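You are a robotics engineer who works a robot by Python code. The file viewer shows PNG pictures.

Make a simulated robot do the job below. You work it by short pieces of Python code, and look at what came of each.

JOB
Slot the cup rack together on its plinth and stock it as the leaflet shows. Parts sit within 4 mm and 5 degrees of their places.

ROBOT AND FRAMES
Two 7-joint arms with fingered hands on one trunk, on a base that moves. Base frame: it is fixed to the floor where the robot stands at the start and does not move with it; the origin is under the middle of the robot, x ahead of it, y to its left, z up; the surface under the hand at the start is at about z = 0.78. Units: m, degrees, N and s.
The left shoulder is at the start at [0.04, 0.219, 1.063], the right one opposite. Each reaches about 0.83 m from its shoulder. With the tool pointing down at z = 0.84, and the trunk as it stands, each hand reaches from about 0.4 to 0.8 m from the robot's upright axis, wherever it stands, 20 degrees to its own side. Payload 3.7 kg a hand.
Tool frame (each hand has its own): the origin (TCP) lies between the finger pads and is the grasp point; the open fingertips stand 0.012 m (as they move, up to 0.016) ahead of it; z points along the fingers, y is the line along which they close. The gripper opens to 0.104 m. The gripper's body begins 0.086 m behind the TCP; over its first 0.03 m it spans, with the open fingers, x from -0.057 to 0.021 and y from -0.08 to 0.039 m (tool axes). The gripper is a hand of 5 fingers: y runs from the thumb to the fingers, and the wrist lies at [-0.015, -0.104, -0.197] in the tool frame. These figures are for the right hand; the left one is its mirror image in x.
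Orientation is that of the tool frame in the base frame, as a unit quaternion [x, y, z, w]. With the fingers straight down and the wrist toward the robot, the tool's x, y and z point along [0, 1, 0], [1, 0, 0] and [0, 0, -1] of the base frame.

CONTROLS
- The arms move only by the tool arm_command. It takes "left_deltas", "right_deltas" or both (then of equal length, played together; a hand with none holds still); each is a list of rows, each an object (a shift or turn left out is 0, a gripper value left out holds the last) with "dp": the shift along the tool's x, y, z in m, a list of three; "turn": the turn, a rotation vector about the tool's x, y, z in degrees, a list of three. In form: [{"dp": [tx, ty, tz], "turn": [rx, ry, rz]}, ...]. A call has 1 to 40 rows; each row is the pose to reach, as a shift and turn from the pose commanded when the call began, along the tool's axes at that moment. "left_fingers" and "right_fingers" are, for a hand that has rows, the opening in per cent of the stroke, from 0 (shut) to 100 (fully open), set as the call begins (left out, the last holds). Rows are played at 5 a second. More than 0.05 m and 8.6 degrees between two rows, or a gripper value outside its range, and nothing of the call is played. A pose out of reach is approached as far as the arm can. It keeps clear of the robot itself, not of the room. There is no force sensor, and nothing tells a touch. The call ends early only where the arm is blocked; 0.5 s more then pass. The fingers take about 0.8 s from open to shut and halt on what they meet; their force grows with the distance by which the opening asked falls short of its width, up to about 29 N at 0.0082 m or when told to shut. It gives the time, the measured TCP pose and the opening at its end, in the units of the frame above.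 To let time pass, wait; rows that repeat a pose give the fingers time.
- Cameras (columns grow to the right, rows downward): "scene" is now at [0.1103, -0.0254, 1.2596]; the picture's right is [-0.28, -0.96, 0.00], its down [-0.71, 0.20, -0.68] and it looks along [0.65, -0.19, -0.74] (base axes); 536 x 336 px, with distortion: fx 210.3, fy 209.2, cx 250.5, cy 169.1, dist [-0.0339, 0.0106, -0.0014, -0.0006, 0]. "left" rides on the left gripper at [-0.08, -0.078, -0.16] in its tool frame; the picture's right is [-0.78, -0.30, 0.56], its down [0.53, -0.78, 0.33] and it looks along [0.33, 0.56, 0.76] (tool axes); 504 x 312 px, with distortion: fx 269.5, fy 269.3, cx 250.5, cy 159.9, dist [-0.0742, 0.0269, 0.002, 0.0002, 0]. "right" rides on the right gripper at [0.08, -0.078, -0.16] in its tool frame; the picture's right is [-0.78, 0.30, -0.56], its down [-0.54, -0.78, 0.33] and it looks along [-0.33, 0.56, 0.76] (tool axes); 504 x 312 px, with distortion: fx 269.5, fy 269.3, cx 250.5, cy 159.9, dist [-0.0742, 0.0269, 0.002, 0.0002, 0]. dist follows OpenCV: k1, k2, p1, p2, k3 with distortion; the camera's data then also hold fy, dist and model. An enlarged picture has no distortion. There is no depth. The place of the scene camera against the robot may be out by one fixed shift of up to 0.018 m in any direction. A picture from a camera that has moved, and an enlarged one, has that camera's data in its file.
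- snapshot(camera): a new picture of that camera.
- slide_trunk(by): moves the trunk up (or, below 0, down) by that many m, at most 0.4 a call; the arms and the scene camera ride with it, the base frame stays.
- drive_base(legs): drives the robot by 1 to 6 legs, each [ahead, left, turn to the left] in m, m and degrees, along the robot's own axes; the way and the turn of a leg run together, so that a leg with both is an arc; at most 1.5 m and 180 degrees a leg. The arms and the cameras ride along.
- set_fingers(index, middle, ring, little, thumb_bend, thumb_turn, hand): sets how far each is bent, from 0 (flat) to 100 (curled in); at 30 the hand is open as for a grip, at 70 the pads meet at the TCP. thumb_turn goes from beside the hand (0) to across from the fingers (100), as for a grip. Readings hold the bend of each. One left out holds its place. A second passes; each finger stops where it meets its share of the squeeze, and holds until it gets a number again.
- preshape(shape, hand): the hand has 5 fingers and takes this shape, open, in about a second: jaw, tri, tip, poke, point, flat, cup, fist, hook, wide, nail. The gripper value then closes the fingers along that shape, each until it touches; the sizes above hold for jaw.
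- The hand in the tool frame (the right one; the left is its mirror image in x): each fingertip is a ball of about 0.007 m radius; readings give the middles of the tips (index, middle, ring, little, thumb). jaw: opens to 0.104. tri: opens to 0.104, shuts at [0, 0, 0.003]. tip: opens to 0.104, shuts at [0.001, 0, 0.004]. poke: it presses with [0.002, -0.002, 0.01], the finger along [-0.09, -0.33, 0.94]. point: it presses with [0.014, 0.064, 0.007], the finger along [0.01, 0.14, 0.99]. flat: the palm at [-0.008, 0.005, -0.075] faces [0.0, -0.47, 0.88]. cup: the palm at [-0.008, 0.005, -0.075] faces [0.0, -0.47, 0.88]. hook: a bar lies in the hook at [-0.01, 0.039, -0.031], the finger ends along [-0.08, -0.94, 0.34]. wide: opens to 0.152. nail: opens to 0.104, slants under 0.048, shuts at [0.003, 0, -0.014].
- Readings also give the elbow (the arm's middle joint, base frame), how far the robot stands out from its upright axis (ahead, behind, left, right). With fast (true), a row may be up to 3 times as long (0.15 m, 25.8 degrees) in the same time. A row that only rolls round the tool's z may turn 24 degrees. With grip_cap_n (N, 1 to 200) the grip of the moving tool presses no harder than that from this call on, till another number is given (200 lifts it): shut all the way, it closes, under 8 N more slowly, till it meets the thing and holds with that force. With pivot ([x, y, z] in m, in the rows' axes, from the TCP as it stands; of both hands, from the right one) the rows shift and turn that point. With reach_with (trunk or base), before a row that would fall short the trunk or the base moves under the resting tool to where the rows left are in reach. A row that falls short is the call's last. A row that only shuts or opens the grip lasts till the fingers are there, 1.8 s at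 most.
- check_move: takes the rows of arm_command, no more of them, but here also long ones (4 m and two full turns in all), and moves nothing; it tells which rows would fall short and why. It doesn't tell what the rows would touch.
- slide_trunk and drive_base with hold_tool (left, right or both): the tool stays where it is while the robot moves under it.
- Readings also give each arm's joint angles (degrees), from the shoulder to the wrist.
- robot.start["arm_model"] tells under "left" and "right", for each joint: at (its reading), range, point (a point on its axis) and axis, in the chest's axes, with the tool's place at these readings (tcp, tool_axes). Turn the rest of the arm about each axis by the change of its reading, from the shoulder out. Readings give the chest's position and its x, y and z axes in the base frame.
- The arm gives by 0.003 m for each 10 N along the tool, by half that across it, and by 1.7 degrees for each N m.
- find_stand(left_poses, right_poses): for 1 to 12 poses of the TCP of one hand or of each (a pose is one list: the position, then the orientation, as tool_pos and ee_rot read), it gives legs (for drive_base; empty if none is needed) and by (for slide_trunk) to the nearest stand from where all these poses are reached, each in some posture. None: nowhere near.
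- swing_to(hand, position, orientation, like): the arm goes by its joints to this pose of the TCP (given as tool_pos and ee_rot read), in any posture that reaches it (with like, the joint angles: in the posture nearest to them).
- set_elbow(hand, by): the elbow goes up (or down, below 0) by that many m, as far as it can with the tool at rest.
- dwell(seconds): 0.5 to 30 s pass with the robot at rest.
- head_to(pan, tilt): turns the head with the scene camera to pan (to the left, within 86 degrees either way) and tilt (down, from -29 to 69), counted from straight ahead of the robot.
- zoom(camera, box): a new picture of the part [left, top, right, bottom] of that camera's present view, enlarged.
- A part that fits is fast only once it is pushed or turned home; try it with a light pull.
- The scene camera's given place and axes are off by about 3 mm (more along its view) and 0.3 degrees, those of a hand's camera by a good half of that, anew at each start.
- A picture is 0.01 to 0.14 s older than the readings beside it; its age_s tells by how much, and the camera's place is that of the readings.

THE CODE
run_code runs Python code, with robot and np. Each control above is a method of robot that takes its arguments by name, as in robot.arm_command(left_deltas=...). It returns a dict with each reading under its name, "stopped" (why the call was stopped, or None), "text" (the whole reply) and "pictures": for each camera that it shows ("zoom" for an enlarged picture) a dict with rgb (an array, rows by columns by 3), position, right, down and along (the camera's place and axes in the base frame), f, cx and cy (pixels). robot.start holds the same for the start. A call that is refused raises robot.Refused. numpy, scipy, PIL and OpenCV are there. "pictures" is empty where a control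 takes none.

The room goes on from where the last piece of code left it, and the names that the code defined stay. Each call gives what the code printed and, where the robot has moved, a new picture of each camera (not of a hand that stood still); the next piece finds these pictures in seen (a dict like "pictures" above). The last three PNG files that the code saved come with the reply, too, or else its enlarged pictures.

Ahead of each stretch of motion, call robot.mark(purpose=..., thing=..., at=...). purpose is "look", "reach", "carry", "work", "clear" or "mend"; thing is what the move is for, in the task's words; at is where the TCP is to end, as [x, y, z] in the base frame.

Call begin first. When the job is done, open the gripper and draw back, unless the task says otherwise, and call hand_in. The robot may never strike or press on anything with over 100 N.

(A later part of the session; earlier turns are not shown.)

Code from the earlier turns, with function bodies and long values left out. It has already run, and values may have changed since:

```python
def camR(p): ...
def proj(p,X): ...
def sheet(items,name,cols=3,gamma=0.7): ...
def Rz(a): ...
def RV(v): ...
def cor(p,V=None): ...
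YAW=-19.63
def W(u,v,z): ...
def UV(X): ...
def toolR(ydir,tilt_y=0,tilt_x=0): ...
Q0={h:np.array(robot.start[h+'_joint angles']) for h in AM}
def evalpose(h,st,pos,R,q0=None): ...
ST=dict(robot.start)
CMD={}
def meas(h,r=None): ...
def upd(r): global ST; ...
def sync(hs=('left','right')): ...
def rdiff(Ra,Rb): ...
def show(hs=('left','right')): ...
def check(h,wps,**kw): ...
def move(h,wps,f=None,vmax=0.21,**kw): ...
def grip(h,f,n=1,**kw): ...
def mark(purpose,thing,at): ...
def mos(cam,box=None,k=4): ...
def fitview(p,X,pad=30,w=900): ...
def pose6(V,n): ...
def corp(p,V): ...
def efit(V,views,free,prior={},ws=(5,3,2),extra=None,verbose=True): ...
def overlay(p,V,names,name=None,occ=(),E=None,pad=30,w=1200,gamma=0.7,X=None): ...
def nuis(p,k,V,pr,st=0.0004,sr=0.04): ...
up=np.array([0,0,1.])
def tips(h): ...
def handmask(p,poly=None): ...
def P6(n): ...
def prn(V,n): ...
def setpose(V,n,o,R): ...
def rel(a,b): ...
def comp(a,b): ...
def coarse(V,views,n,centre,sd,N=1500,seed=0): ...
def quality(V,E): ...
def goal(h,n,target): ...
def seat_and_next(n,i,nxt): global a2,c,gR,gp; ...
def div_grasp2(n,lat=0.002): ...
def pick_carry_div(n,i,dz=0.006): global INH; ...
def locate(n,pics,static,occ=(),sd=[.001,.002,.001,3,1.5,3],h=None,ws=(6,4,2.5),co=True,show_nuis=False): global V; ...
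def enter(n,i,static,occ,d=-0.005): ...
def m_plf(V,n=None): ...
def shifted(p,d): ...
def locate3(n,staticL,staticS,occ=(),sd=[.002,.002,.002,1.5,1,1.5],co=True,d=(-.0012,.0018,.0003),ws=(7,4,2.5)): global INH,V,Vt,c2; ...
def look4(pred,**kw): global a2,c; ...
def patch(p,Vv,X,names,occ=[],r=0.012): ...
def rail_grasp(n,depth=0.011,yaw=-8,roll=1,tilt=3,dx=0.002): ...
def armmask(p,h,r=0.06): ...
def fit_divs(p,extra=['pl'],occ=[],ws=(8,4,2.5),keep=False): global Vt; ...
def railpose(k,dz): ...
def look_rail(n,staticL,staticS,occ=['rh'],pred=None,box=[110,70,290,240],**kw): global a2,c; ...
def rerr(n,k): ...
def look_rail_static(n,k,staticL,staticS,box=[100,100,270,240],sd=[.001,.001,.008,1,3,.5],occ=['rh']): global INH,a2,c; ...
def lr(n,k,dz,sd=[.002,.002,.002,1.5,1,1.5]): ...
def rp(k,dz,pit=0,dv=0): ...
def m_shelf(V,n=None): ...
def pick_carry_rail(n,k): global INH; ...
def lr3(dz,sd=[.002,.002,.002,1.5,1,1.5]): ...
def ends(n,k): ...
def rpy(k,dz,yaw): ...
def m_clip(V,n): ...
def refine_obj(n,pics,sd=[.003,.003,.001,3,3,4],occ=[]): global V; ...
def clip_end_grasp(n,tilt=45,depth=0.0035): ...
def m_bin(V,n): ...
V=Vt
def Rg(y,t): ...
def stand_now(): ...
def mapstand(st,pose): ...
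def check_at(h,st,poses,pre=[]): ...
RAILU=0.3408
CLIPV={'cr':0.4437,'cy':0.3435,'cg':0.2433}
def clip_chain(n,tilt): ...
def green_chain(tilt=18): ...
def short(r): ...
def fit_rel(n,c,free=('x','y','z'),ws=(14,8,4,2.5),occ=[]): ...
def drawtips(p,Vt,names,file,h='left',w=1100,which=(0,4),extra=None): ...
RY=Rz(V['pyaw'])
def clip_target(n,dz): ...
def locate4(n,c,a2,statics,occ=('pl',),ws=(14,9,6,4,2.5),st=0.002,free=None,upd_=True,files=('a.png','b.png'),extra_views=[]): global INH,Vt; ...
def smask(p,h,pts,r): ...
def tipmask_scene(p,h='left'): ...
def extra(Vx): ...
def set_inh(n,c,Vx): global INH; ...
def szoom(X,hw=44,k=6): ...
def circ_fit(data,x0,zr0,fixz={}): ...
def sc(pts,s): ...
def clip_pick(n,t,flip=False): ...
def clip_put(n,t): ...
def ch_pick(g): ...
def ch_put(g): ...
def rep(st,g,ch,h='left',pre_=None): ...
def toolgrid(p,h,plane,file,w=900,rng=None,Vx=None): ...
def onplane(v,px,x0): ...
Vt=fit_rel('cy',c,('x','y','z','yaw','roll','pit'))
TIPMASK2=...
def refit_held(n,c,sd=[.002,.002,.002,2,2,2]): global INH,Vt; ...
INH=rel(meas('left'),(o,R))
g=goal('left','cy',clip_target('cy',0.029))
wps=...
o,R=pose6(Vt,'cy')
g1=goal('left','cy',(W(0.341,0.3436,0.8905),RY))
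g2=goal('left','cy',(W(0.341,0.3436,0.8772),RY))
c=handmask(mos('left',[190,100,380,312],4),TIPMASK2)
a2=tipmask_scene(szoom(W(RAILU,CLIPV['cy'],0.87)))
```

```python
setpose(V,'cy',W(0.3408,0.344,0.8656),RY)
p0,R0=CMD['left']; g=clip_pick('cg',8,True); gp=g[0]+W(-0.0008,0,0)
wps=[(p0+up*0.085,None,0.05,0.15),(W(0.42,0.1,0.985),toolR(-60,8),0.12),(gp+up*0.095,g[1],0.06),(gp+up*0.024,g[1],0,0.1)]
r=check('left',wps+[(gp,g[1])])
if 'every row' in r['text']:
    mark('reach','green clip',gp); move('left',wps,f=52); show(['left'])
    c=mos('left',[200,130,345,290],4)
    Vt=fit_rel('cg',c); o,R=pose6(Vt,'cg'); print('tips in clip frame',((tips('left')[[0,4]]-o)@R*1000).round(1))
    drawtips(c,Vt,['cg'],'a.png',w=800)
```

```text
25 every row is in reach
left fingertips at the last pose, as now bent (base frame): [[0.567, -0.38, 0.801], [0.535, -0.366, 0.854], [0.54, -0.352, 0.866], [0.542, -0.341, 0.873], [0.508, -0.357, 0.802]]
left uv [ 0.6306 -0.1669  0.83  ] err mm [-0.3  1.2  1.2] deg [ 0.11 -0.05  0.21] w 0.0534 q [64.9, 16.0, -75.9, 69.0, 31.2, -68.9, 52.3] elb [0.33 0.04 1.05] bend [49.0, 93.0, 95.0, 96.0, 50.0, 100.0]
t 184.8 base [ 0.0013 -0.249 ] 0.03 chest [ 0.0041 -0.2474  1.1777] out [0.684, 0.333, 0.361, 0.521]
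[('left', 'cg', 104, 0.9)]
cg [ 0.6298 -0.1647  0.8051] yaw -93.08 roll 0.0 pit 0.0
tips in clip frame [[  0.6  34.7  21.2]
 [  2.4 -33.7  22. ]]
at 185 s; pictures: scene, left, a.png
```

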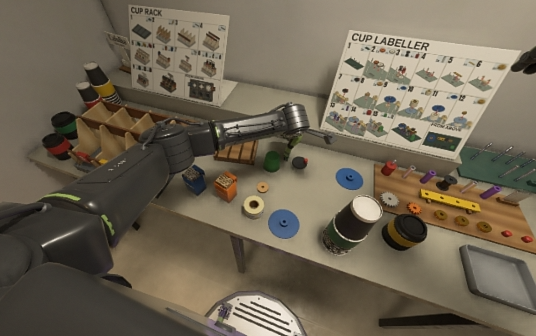

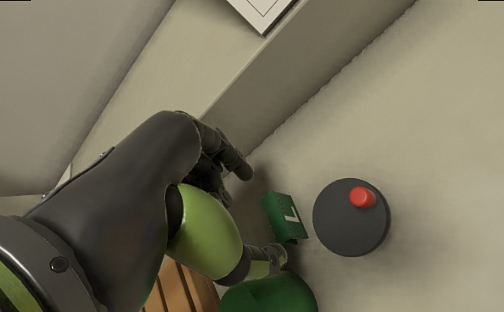

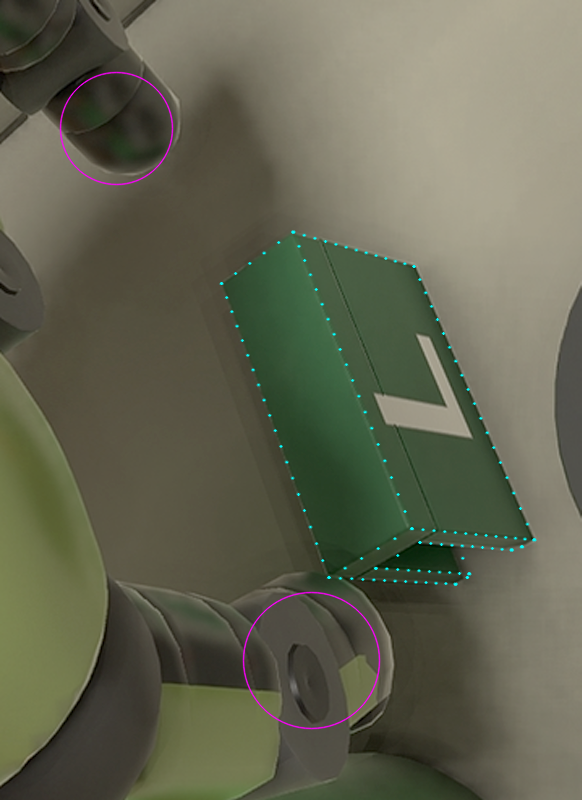

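```python
p,Rc=CMD['left']
move('left',[(p-up*0.0255+R@np.array([-0.0014,-0.0004,0]),None,0,0.08)])
grip('left',0,grip_cap_n=8); show(['left'])
c=handmask(mos('left',[190,130,320,260],4),TIPMASK2)
o,R=pose6(Vt,'cg'); setpose(V,'cg',o+up*0.0015,R@Rz(180))
refit_held('cg',c)
o,R=pose6(Vt,'cg'); print('tips in clip frame',((tips('left')[[0,4]]-o)@R*1000).round(1))
drawtips(c,Vt,['cg'],'a.png',w=700)
setpose(V,'cg',o,R); INH=rel(meas('left'),(o,R))
p,Rc=CMD['left']; g=goal('left','cg',clip_target('cg',0.029))
wps=[(p+up*0.11,None,0.05,0.14),(W(0.40,0.07,0.96),toolR(-65,8),0.1),(g[0]+up*0.04,g[1],0.036),(g[0],g[1],0,0.08)]
r=check('left',wps)
```

```text
left uv [ 0.6313 -0.1663  0.8033] err mm [0.7 0.5 0. ] deg [0.09 0.11 0.22] w 0.0341 q [62.7, 15.2, -76.5, 66.4, 29.4, -65.9, 52.8] elb [0.32 0.03 1.04] bend [56.0, 94.0, 96.0, 97.0, 57.0, 100.0]
t 187.0 base [ 0.0013 -0.249 ] 0.03 chest [ 0.0042 -0.2475  1.1777] out [0.678, 0.333, 0.357, 0.521]
[('left', 'cg', 70, 0.89)]
cg [ 0.6323 -0.1654  0.8059] yaw 87.08 roll 0.13 pit -0.21
tips in clip frame [[ -0.8 -23.7  -6.2]
 [ -0.7  26.1  -5.7]]
21 every row is in reach
left fingertips at the last pose, as now bent (base frame): [[0.394, 0.094, 0.888], [0.405, 0.119, 0.942], [0.42, 0.117, 0.951], [0.429, 0.115, 0.959], [0.41, 0.14, 0.889]]
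at 187 s; pictures: scene, left, a.png
```

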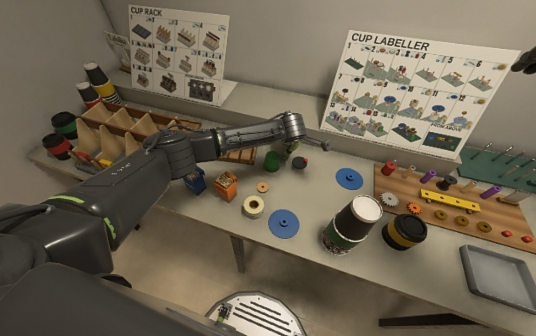

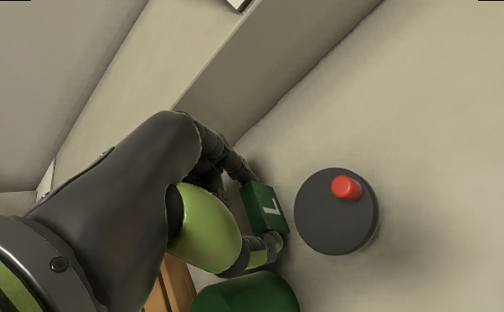

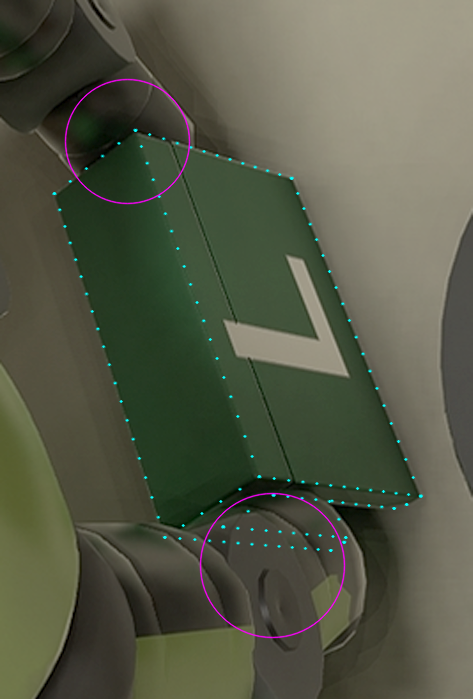

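```python
mark('carry','green clip',g[0]); move('left',wps); show(['left'])
setpose(V,'cg',*comp(meas('left'),INH))
c=handmask(mos('left',[170,90,400,312],4),TIPMASK2)
a2=tipmask_scene(szoom(W(RAILU,CLIPV['cg'],0.87)))
locate4('cg',c,a2,['r1','d3','d4'],occ=('pl','cy'))
o,R=pose6(Vt,'cg'); print('bottom',UV(o+R@[0,0,-V['Chb']]),'rail',UV(pose6(Vt,'r1')[0]))
```

```text
left uv [0.3386 0.2448 0.8913] err mm [-0.5  1.  -0.6] deg [-0.04 -0.04  0.2 ] w 0.0357 q [53.6, 92.1, -71.2, 84.3, 132.4, -75.0, -111.9] elb [0.05 0.29 1.18] bend [57.0, 100.0, 100.0, 100.0, 57.0, 100.0]
t 192.5 base [ 0.0013 -0.249 ] 0.03 chest [ 0.0031 -0.2466  1.1746] out [0.551, 0.335, 0.656, 0.517]
[('left', 'cg', 30, 0.57), ('left', 'r1', 72, 0.99), ('left', 'd3', 111, 0.86), ('left', 'd4', 51, 0.9), ('scene', 'cg', 17, 0.53), ('scene', 'r1', 70, 0.93), ('scene', 'd3', 24, 0.92), ('scene', 'd4', 63, 0.86)]
left shift [-0.3  1.5 -0.6] [ 0.06  0.01 -0.04]
scene shift [-0.1 -0.   0.1] [-0.01 -0.01  0.04]
cg [0.3382 0.2442 0.8938] yaw -2.05 roll 2.06 pit -3.88
bottom [0.3401 0.2451 0.8661] rail [0.341  0.3436 0.8598]
at 192 s; pictures: scene, left, a.png, b.png
```

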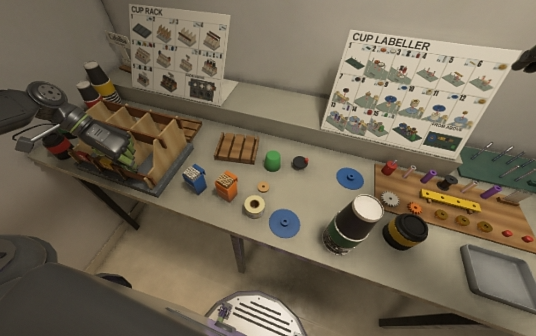

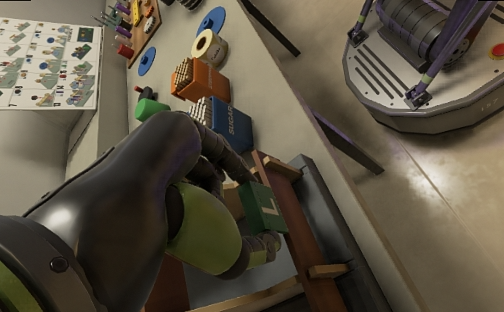

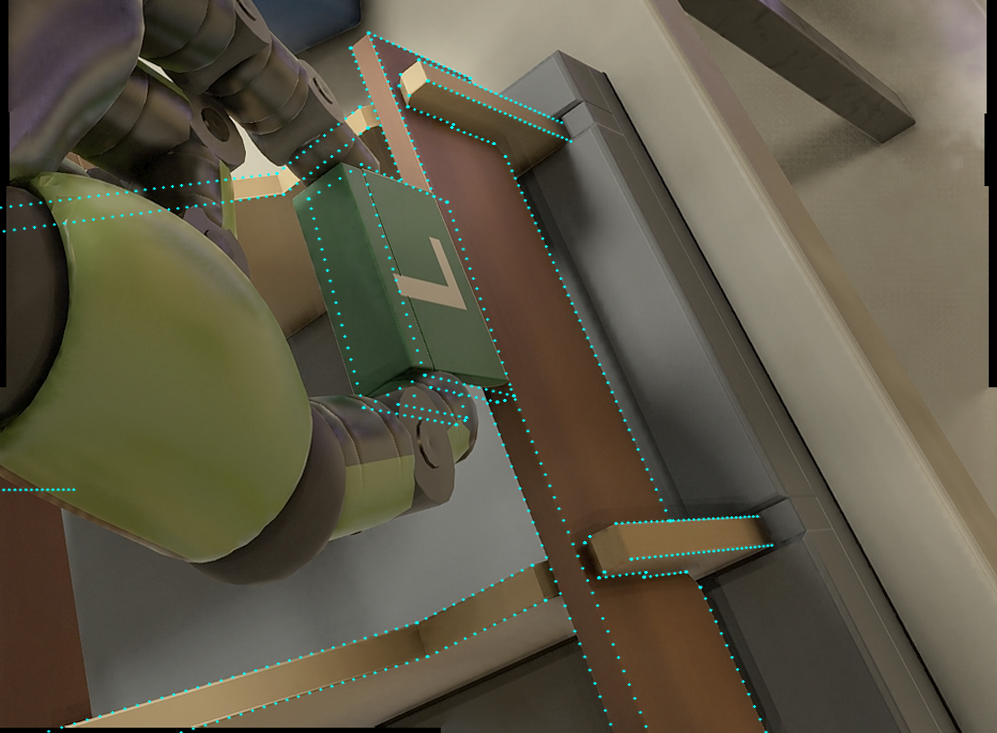

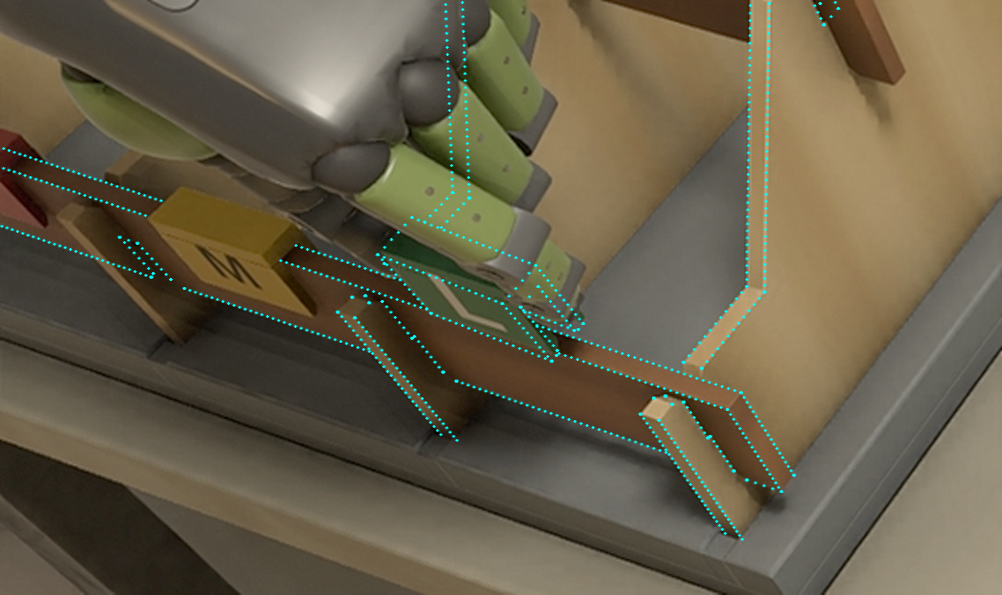

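```python
V2=coarse(Vt,[(c,['cg'],[]),(a2,['cg'],[])],'cg',pose6(Vt,'cg')[0],[.002,.002,.002,2,2,2])
V2,E=efit(V2,[(c,['cg'],[]),(a2,['cg'],['r1'])],P6('cg'),{},ws=(5,3,2),verbose=False); print(quality(V2,E)); prn(V2,'cg')
o,R=pose6(V2,'cg'); print('bottom',UV(o+R@[0,0,-V['Chb']]))
sheet([overlay(c,V2,['cg'],None,w=700),overlay(a2,V2,['cg'],None,w=700)],'a.png',2,1.0)
```

```text
[('left', 'cg', 68, 0.87), ('scene', 'cg', 16, 0.94)]
cg [0.3393 0.243  0.8957] yaw 0.97 roll 0.98 pit -1.06
bottom [0.3398 0.2434 0.868 ]
at 192 s; pictures: a.png
```

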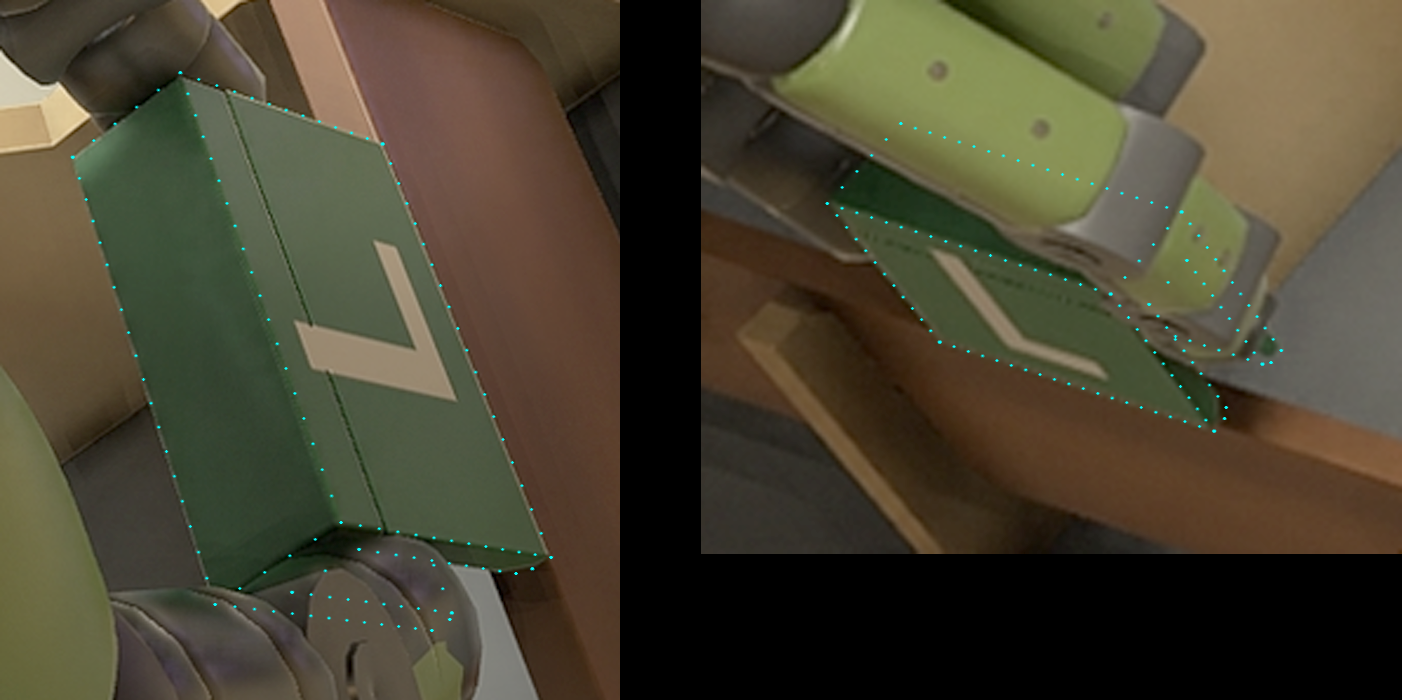

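```python
Vt=V2; set_inh('cg',c,Vt)
o,R=pose6(Vt,'cg'); setpose(V,'cg',o+W(0.0002,-0.0001,-0.0003),RV(rdiff(R,RY)*0.8)@RY)
g1=goal('left','cg',(W(0.341,0.2434,0.8905),RY)); g2=goal('left','cg',(W(0.341,0.2434,0.8787),RY))
mark('carry','green clip',g2[0])
move('left',[(g1[0],g1[1],0.002,0.03),(g2[0],g2[1],0,0.025)]); show(['left'])
setpose(V,'cg',*comp(meas('left'),INH))
c=handmask(mos('left',[190,130,380,312],4),TIPMASK2); a2=tipmask_scene(szoom(W(RAILU,CLIPV['cg'],0.87)))
locate4('cg',c,a2,['r1','d3','d4'],occ=('pl','cy'))
```

```text
left uv [0.3403 0.245  0.8758] err mm [-0.3  0.8  0.6] deg [-0.04  0.02 -0.05] w 0.0357 q [52.5, 89.6, -71.8, 81.1, 132.9, -75.6, -114.3] elb [0.06 0.29 1.17] bend [57.0, 100.0, 100.0, 100.0, 56.0, 100.0]
t 193.8 base [ 0.0013 -0.249 ] 0.03 chest [ 0.0031 -0.2466  1.1745] out [0.551, 0.335, 0.66, 0.517]
[('left', 'cg', 55, 0.84), ('left', 'r1', 72, 0.92), ('left', 'd3', 106, 0.78), ('left', 'd4', 47, 0.79), ('scene', 'cg', 14, 1.0), ('scene', 'r1', 66, 0.88), ('scene', 'd3', 23, 0.91), ('scene', 'd4', 63, 0.83)]
left shift [-0.9  0.3 -0.2] [ 0.01 -0.04 -0.06]
scene shift [-0.1  0.  -0. ] [-0.01 -0.01  0.04]
cg [0.3408 0.242  0.8807] yaw -0.17 roll -0.34 pit 0.52
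at 194 s; pictures: scene, left, a.png, b.png
```

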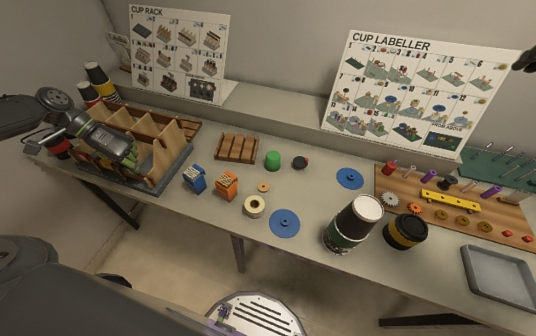

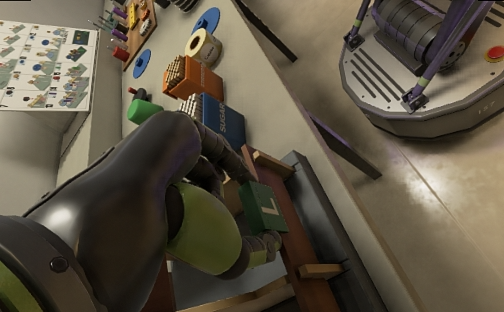

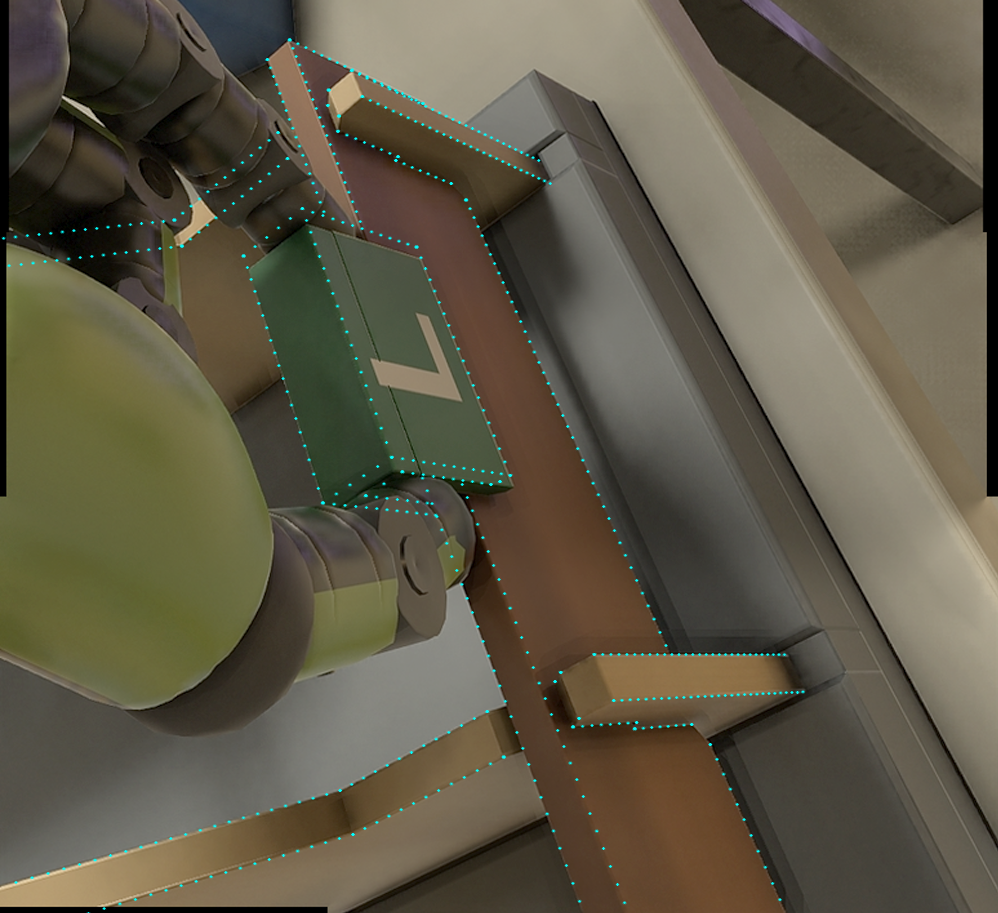

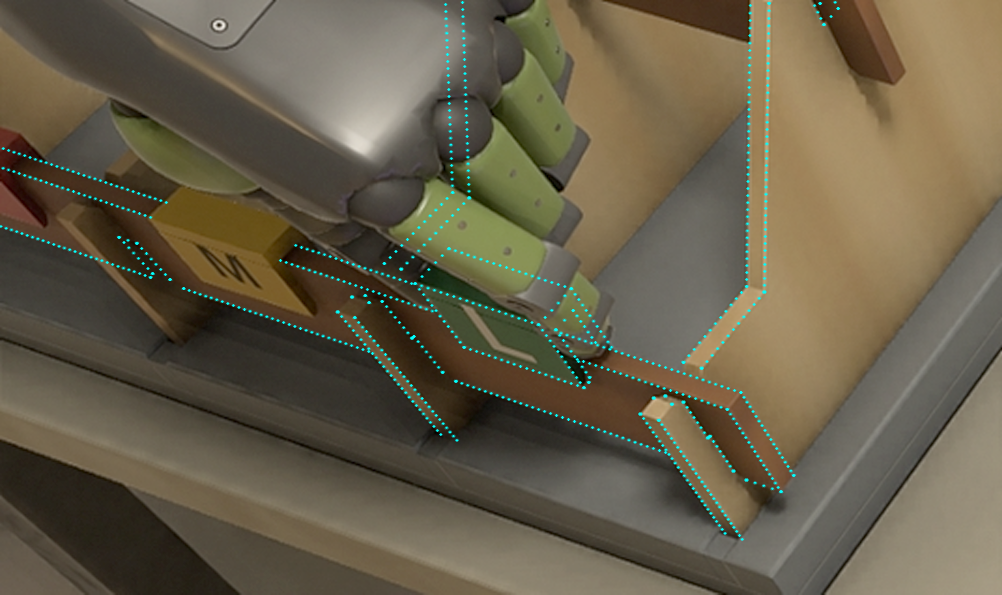

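```python
mark('clear','green clip',CMD['left'][0])
grip('left',47); show(['left'])
c=handmask(mos('left',[190,130,380,312],4),TIPMASK2); a2=tipmask_scene(szoom(W(RAILU,CLIPV['cg'],0.87)))
setpose(V,'cg',W(0.341+0.0009,0.2434,0.866),RY)
locate4('cg',c,a2,['r1','d3','d4','cy'],ws=(8,6,4,3,2),files=('a.png','b.png'))
```

```text
left uv [0.3403 0.2453 0.8761] err mm [-0.2  1.   0.9] deg [-0.13 -0.11 -0.06] w 0.0491 q [52.5, 89.7, -71.8, 81.2, 132.9, -75.6, -114.3] elb [0.06 0.29 1.17] bend [51.0, 93.0, 96.0, 98.0, 50.0, 100.0]
t 195.1 base [ 0.0013 -0.249 ] 0.03 chest [ 0.0031 -0.2466  1.1746] out [0.551, 0.335, 0.66, 0.517]
[('left', 'cg', 80, 0.82), ('left', 'r1', 74, 0.97), ('left', 'd3', 108, 0.82), ('left', 'd4', 47, 0.87), ('scene', 'cg', 19, 0.53), ('scene', 'r1', 65, 0.89), ('scene', 'd3', 21, 0.95), ('scene', 'd4', 63, 0.84), ('scene', 'cy', 28, 0.96)]
left shift [-0.9  0.3 -0.1] [ 0.04  0.01 -0.04]
scene shift [-0.   0.3 -0.2] [-0.03 -0.01  0.04]
cg [0.3396 0.2449 0.8682] yaw -1.39 roll -2.31 pit -0.22
at 195 s; pictures: scene, left, a.png, b.png
```

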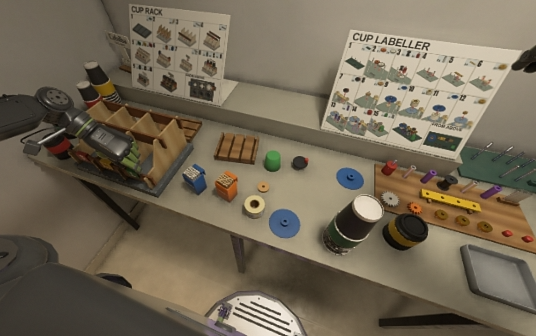

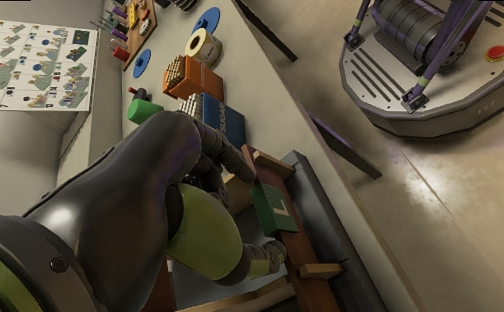

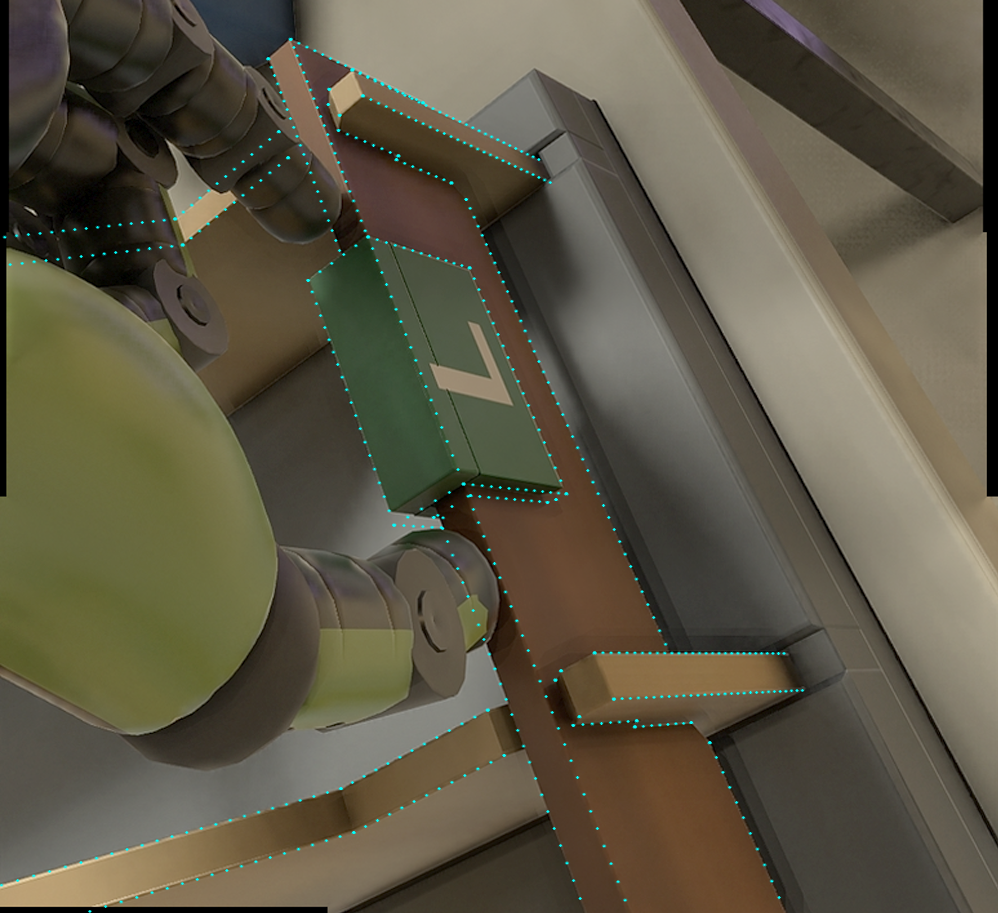

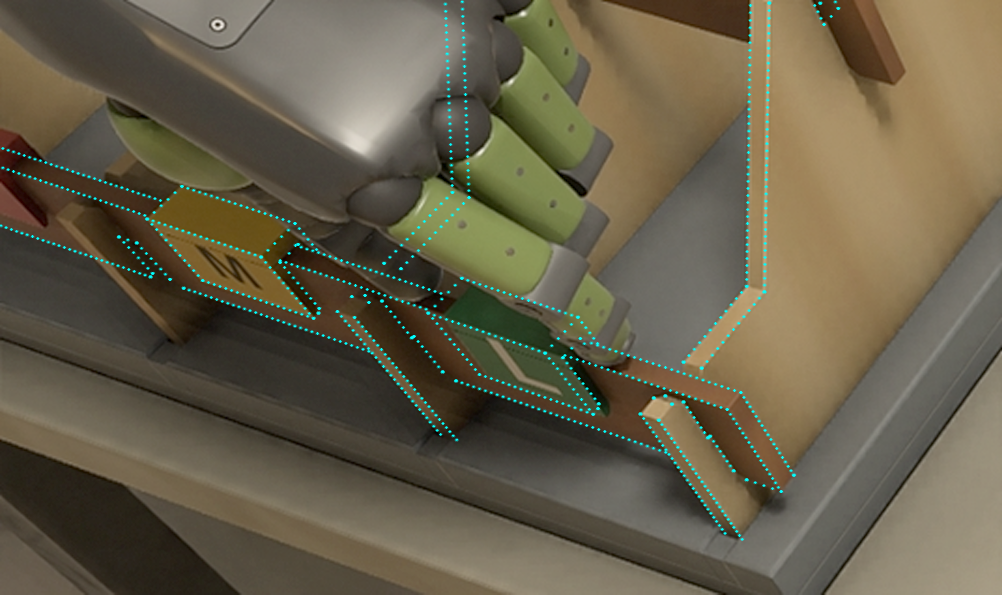

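```python
setpose(V,'cg',W(0.3408,0.2436,0.8656),RY)
BINT={'bb':(W(0.482,0.4939,0.9355),Rz(V['pyaw']-90)),'bo':(W(0.482,0.1933,0.9355),Rz(V['pyaw']+90))}
def bin_grasp(n,h,t,pose=None):
    o,R=pose6(V,n) if pose is None else pose
    yaw=np.degrees(np.arctan2(R[1,0],R[0,0]))-YAW; gR=toolR(yaw,t if h=='left' else -t)
    return o+R@np.array([-0.020,0,-0.012])-gR@np.array([0.002 if h=='left' else -0.002,0,0.0035]),gR
pre=[(CMD['left'][0]+up*0.07,CMD['left'][1])]
for st in [(0.0,0.06,0,.1169),(0.0,0.10,0,.1169),(0.03,0.08,0,.1169),(0.03,0.12,0,.1169)]:
  for t in (5,15):
    g=bin_grasp('bb','left',t); p_=bin_grasp('bb','left',t,BINT['bb'])
    ch=[(g[0]+up*0.1,g[1]),g,(g[0]+up*0.19,g[1]),(p_[0]+up*0.11,p_[1]),p_]
    print(st,t,'blue',rep(st,g,ch,'left',pre),rep(st,p_,[p_],'left',pre)[1:])
qn=np.array([40,50,-50,100,60,-50,0.]) 
print(Q0)
for st in [(0.0,0.06,0,.1169),(0.0,0.10,0,.1169),(0.03,0.08,0,.1169)]:
  for t in (5,15):
    g=bin_grasp('bo','right',t); p_=bin_grasp('bo','right',t,BINT['bo'])
    q,e,el=evalpose('right',st,g[0],g[1],qn); q2,e2,el2=evalpose('right',st,p_[0],p_[1],q); print(st,t,'orange',q.round(0),round(e,3),el.round(2),q2.round(0),round(e2,3),el2.round(2))
```

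```text
(0.0, 0.06, 0, 0.1169) 5 blue ('OK', [41.0, 20.0, -67.0, 119.0, 14.0, -95.0, 54.0], [0.24, 0.37, 0.95]) ([71.0, 63.0, -68.0, 56.0, 118.0, -90.0, -101.0], [0.19, 0.55, 1.13])
(0.0, 0.06, 0, 0.1169) 15 blue ('OK', [-65.0, 146.0, 20.0, 134.0, 163.0, 47.0, -46.0], [0.29, 0.45, 1.27]) ([62.0, 70.0, -61.0, 67.0, 119.0, -81.0, -104.0], [0.15, 0.57, 1.13])
(0.0, 0.1, 0, 0.1169) 5 blue ('OK', [42.0, 13.0, -69.0, 114.0, 12.0, -97.0, 55.0], [0.25, 0.37, 0.95]) ([68.0, 64.0, -66.0, 66.0, 117.0, -86.0, -93.0], [0.18, 0.6, 1.13])
(0.0, 0.1, 0, 0.1169) 15 blue ('OK', [-65.0, 146.0, 22.0, 133.0, 163.0, 44.0, -45.0], [0.29, 0.49, 1.28]) ([62.0, 71.0, -62.0, 76.0, 119.0, -75.0, -98.0], [0.15, 0.61, 1.13])
(0.03, 0.08, 0, 0.1169) 5 blue ('OK', [-65.0, 146.0, 21.0, 135.0, 163.0, 43.0, -38.0], [0.32, 0.47, 1.28]) ([65.0, 70.0, -64.0, 70.0, 119.0, -86.0, -95.0], [0.19, 0.59, 1.13])
(0.03, 0.08, 0, 0.1169) 15 blue ('OK', [-65.0, 146.0, 19.0, 138.0, 163.0, 50.0, -46.0], [0.32, 0.47, 1.27]) ([57.0, 77.0, -60.0, 79.0, 121.0, -75.0, -100.0], [0.15, 0.6, 1.14])
(0.03, 0.12, 0, 0.1169) 5 blue ('OK', [-65.0, 146.0, 24.0, 135.0, 163.0, 40.0, -38.0], [0.32, 0.51, 1.28]) ([63.0, 70.0, -63.0, 78.0, 117.0, -82.0, -88.0], [0.18, 0.63, 1.13])
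(0.03, 0.12, 0, 0.1169) 15 blue ('OK', [-65.0, 146.0, 22.0, 137.0, 163.0, 47.0, -46.0], [0.32, 0.51, 1.28]) ([57.0, 76.0, -60.0, 87.0, 119.0, -70.0, -94.0], [0.15, 0.64, 1.14])
{'left': array([  78.6,   47.5,  -41. ,  101.7,   61.2, -103.8,   36.9]), 'right': array([  92.1,   46.9,  -46. ,  105.7, -109. ,  111.4, -133.9])}
(0.0, 0.06, 0, 0.1169) 5 orange [  45.   24.  -69.  118.   14. -112.   83.] 0.0 [ 0.25 -0.27  0.97] [ 74.   9. -77.  78.  84. -61. -28.] 0.0 [ 0.34 -0.19  1.1 ]
(0.0, 0.06, 0, 0.1169) 15 orange [  11.  -11.  -32.  112.  -42. -106.   25.] 0.0 [ 0.12 -0.09  0.88] [ 54.   3. -52.  88.  54. -77. -33.] 0.0 [ 0.3  -0.16  1.  ]
(0.0, 0.1, 0, 0.1169) 5 orange [  47.   33.  -70.  122.   18. -108.   85.] 0.0 [ 0.24 -0.27  0.99] [ 75.  16. -78.  84.  87. -60. -29.] 0.0 [ 0.34 -0.19  1.1 ]
(0.0, 0.1, 0, 0.1169) 15 orange [  78.   27. -104.  117.   41. -103.  105.] 0.0 [ 0.32 -0.25  1.11] [  93.   18. -104.   93.   89.  -37.  -19.] 0.0 [ 0.35 -0.2   1.19]
(0.03, 0.08, 0, 0.1169) 5 orange [  65.   31.  -94.  126.   30. -107.  106.] 0.0 [ 0.32 -0.29  1.06] [ 85.  16. -94.  89.  93. -48. -21.] 0.0 [ 0.38 -0.21  1.15]
(0.03, 0.08, 0, 0.1169) 15 orange [   5.  -11.  -31.  120.  -45. -105.   21.] 0.0 [ 0.11 -0.07  0.87] [ 49.   5. -49.  98.  51. -82. -31.] 0.0 [ 0.31 -0.15  0.98]
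at 195 s; pictures: scene
```

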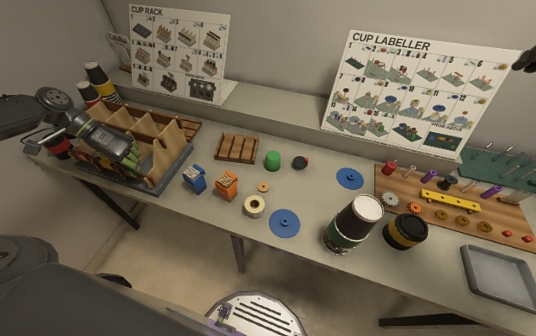

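```python
g=bin_grasp('bb','left',8)
p0,R0=CMD['left']
wps=[(p0+up*0.085,None,0.05,0.15),(W(0.40,0.05,0.975),toolR(-60,8),0.1),(W(0.425,-0.225,0.96),g[1])]
r=check('left',wps)
if 'every row' in r['text']:
    mark('reach','blue sugar bin',g[0]); move('left',wps)
    r=upd(robot.preshape(shape='tri',hand='left')); show(['left']); print(np.array(ST['left_fingertips']))
```

```text
17 every row is in reach
left fingertips at the last pose, as now bent (base frame): [[0.35, -0.372, 0.956], [0.323, -0.35, 1.008], [0.329, -0.336, 1.019], [0.335, -0.327, 1.029], [0.298, -0.334, 0.957]]
left uv [ 0.4232 -0.2262  0.9605] err mm [-1.8 -1.2  0.5] deg [ 0.29 -0.12 -0.32] w 0.1015 q [71.2, 23.0, -74.8, 122.6, 40.2, -101.7, 66.1] elb [0.32 0.08 1.09] bend [31.0, 32.0, 95.0, 96.0, 33.0, 98.0]
t 200.4 base [ 0.0013 -0.249 ] 0.03 chest [ 0.0043 -0.2495  1.1746] out [0.551, 0.335, 0.389, 0.52]
[[-0.008   0.0583  0.003 ]
 [ 0.0089  0.0556  0.0052]
 [ 0.0259 -0.0078 -0.0552]
 [ 0.0364 -0.0083 -0.0625]
 [ 0.0003 -0.0593  0.0021]]
at 200 s; pictures: scene, left
```

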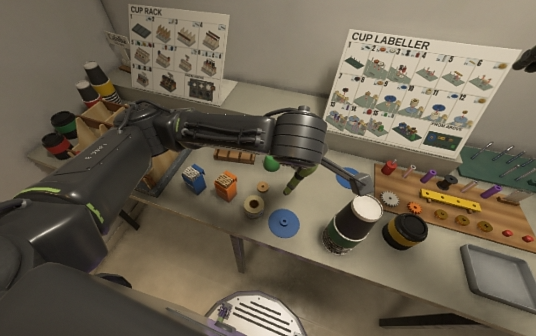

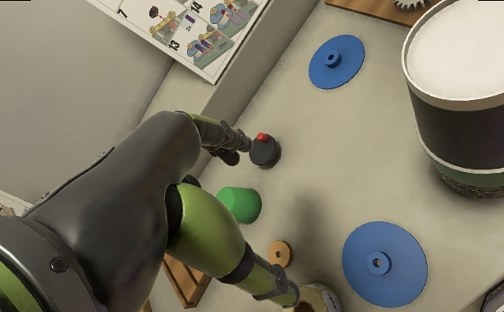

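```python
r=upd(robot.drive_base(legs=[[0.0,0.33,0]])); sync(); show()
```

```text
left uv [0.4243 0.112  0.9609] err mm [0. 0. 0.] deg [0. 0. 0.] w 0.1021 q [71.1, 22.9, -74.7, 122.5, 40.1, -101.7, 66.4] elb [0.33 0.41 1.08] bend [31.0, 30.0, 95.0, 96.0, 33.0, 97.0]
right uv [ 0.4748 -0.1528  1.2101] err mm [0. 0. 0.] deg [0. 0. 0.] w 0.1036 q [93.0, 46.8, -45.8, 104.9, -108.6, 112.1, -134.4] elb [ 0.27 -0.35  1.2 ] bend [30.0, 30.0, 30.0, 30.0, 30.0, 97.0]
t 202.5 base [-0.      0.0884] 0.23 chest [0.0041 0.0907 1.1745] out [0.551, 0.335, 0.393, 0.516]
at 202 s; pictures: scene, right, left
```

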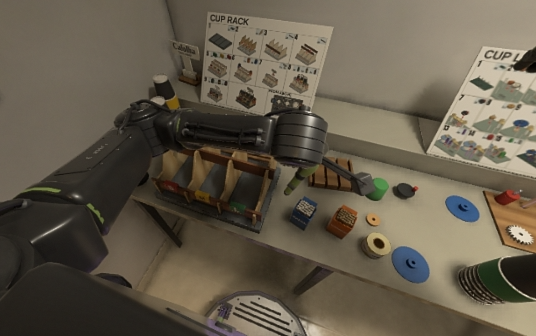

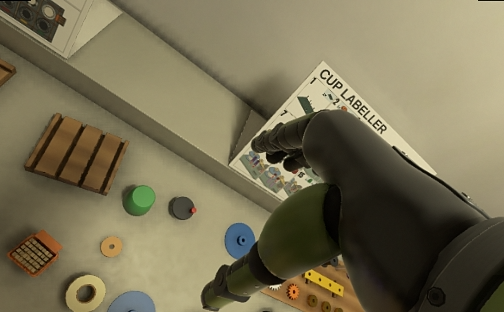

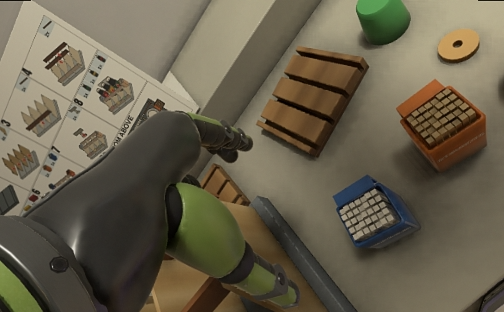

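```python
S8=mos('scene',[145,165,370,245],6); L8=mos('left',[320,70,500,260],5)
# the rack tells how the odometry stands after the drive
Vt=dict(V); pr={}; f=nuis(S8,'S8',Vt,pr,0.003,0.2)
S8['mask']=[]
Vt,E=efit(Vt,[(S8,['r1','d2','d3','d4','plf'],['pl','cr','cy','cg'])],f,pr,ws=(12,8,5,3),verbose=False); print(quality(Vt,E))
print('scene shift',(UV(corp(S8,Vt)['position']-cor(S8)['position'])*1000).round(1),rdiff(camR(corp(S8,Vt)),camR(cor(S8))).round(2))
f2=[n+a for n in ('cr','cy','cg') for a in 'xyz']
pr2={}
V2,E=efit(Vt,[(S8,['cr','cy','cg'],['r1','d1','d2','d3','d4'])],f2,pr2,ws=(4,3,2),verbose=False,extra=lambda Vx:np.array([(UV(pose6(Vx,n)[0])[0]-0.3408)/0.0002 for n in('cr','cy','cg')])); print(quality(V2,E))
for n in ('cr','cy','cg'): prn(V2,n)
overlay(S8,V2,['cr','cy','cg','r1','d2','d3','d4','bb','bo'],'a.png',['pl'],w=1700)
overlay(L8,V2,['bb','bo'],'b.png',w=1000)
```

```text
[('scene', 'r1', 99, 0.93), ('scene', 'd2', 49, 0.86), ('scene', 'd3', 57, 0.91), ('scene', 'd4', 73, 0.96), ('scene', 'plf', 26, 0.54)]
scene shift [-0.4  0.6  0.4] [-0.    0.06  0.01]
[('scene', 'cr', 34, 1.0), ('scene', 'cy', 32, 1.0), ('scene', 'cg', 36, 0.92)]
cr [0.3408 0.4437 0.8646] yaw 0.06 roll 0.0 pit 0.0
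cy [0.3408 0.3441 0.8659] yaw 0.06 roll 0.0 pit 0.0
cg [0.3408 0.2425 0.8658] yaw 0.06 roll 0.0 pit 0.0
at 202 s; pictures: a.png, b.png
```

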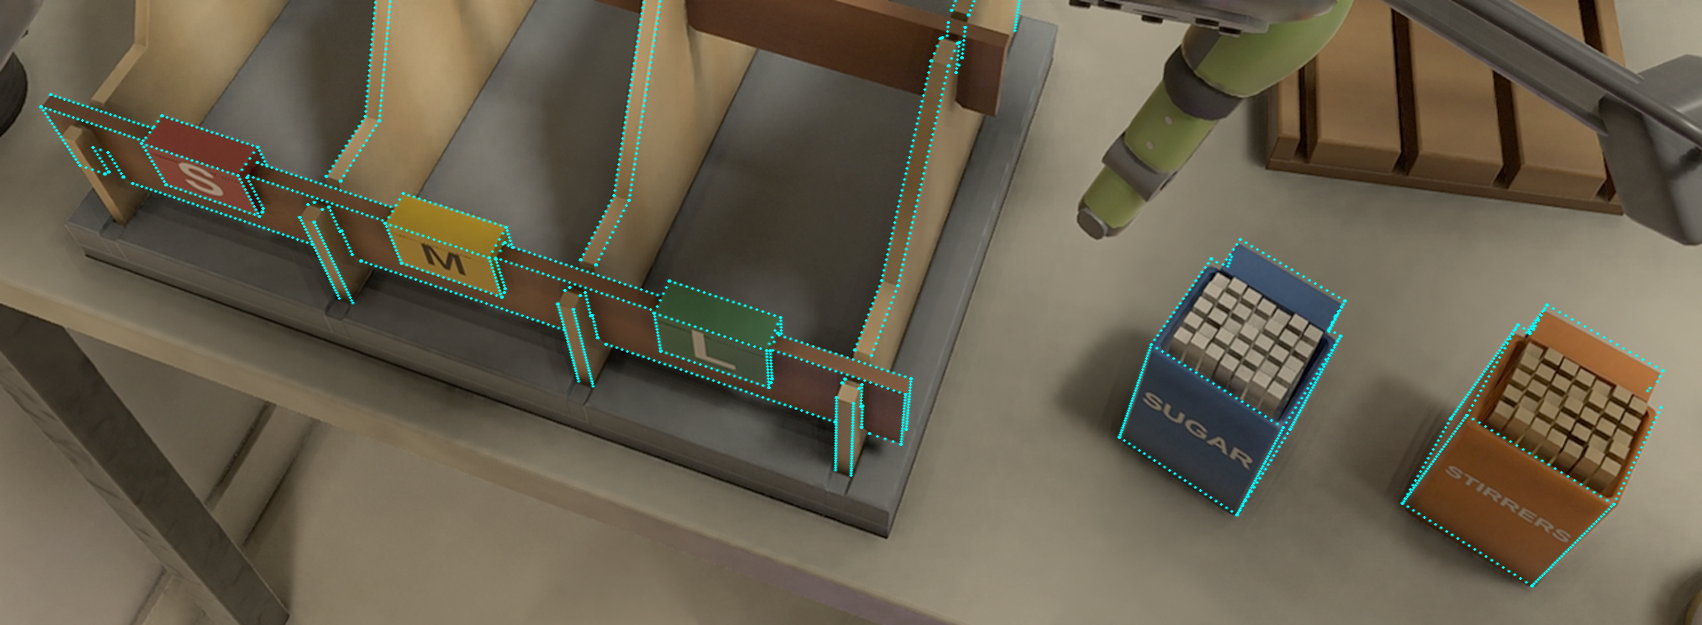

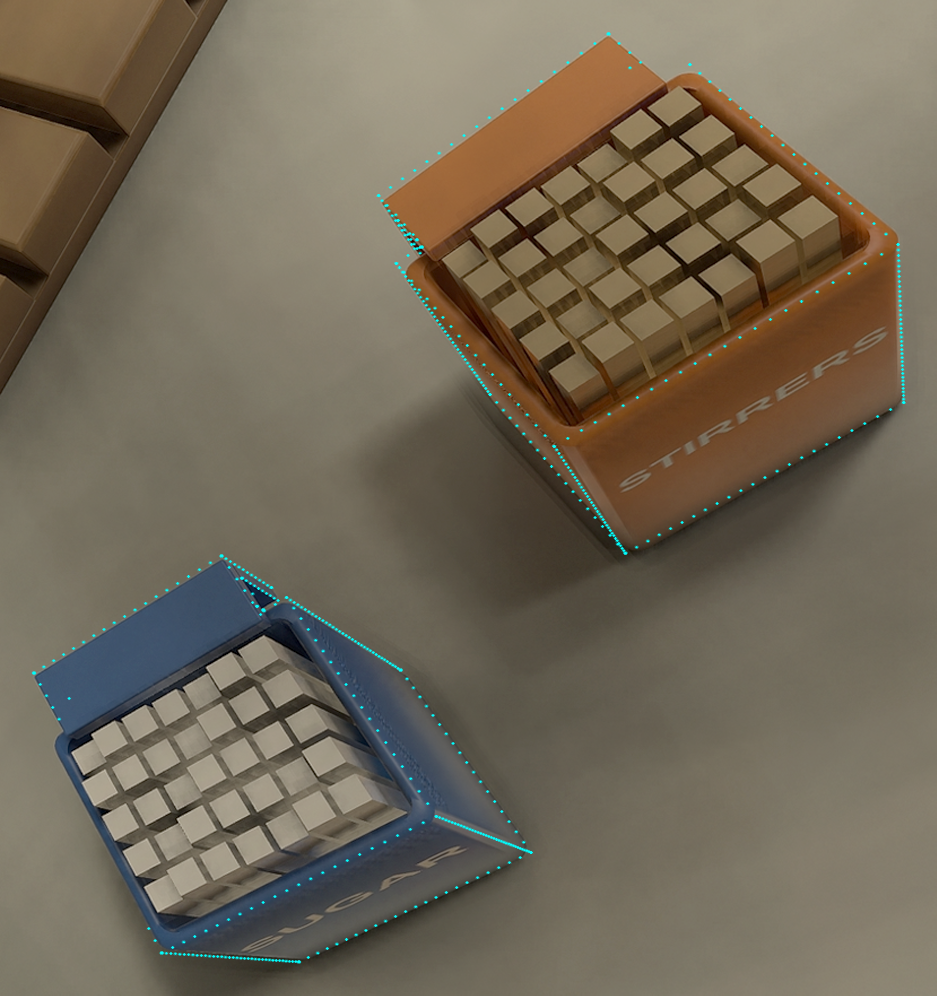

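```python
for n in ('cr','cy','cg'): V[n+'x'],V[n+'y']=V2[n+'x'],V2[n+'y']
its=[]
for n in ('bb','bo'):
    o,R=pose6(V,n); X=np.array([o+R@[dx,dy,dz] for dx in(-.012,.01) for dy in (-.028,.028) for dz in (-.032,.004)])
    for nm in ['L5','S5','L8','MR0','MR1','ML1','ML0','GC1','R5']:
        p=globals()[nm]
        try:
            a=proj(cor(p),o)[0]
            if not(0<a[0]<p['rgb'].shape[1] and 0<a[1]<p['rgb'].shape[0]): continue
            its.append(fitview(cor(p),X,0,450)); print(n,nm,((cor(p)['position']-o)@R).round(2))
        except Exception as e: print(nm,'x')
sheet(its,'a.png',4,0.6)
```

```text
bb L5 [-0.26  0.01  0.2 ]
bb S5 [-0.29 -0.24  0.5 ]
bb L8 [-0.09 -0.06  0.25]
bb MR0 [ 0.03 -0.08  0.39]
bo L5 [-0.3  0.1  0.2]
bo S5 [-0.33 -0.15  0.5 ]
bo L8 [-0.13  0.03  0.25]
bo MR0 [-0.01  0.02  0.39]
at 202 s; pictures: a.png
```

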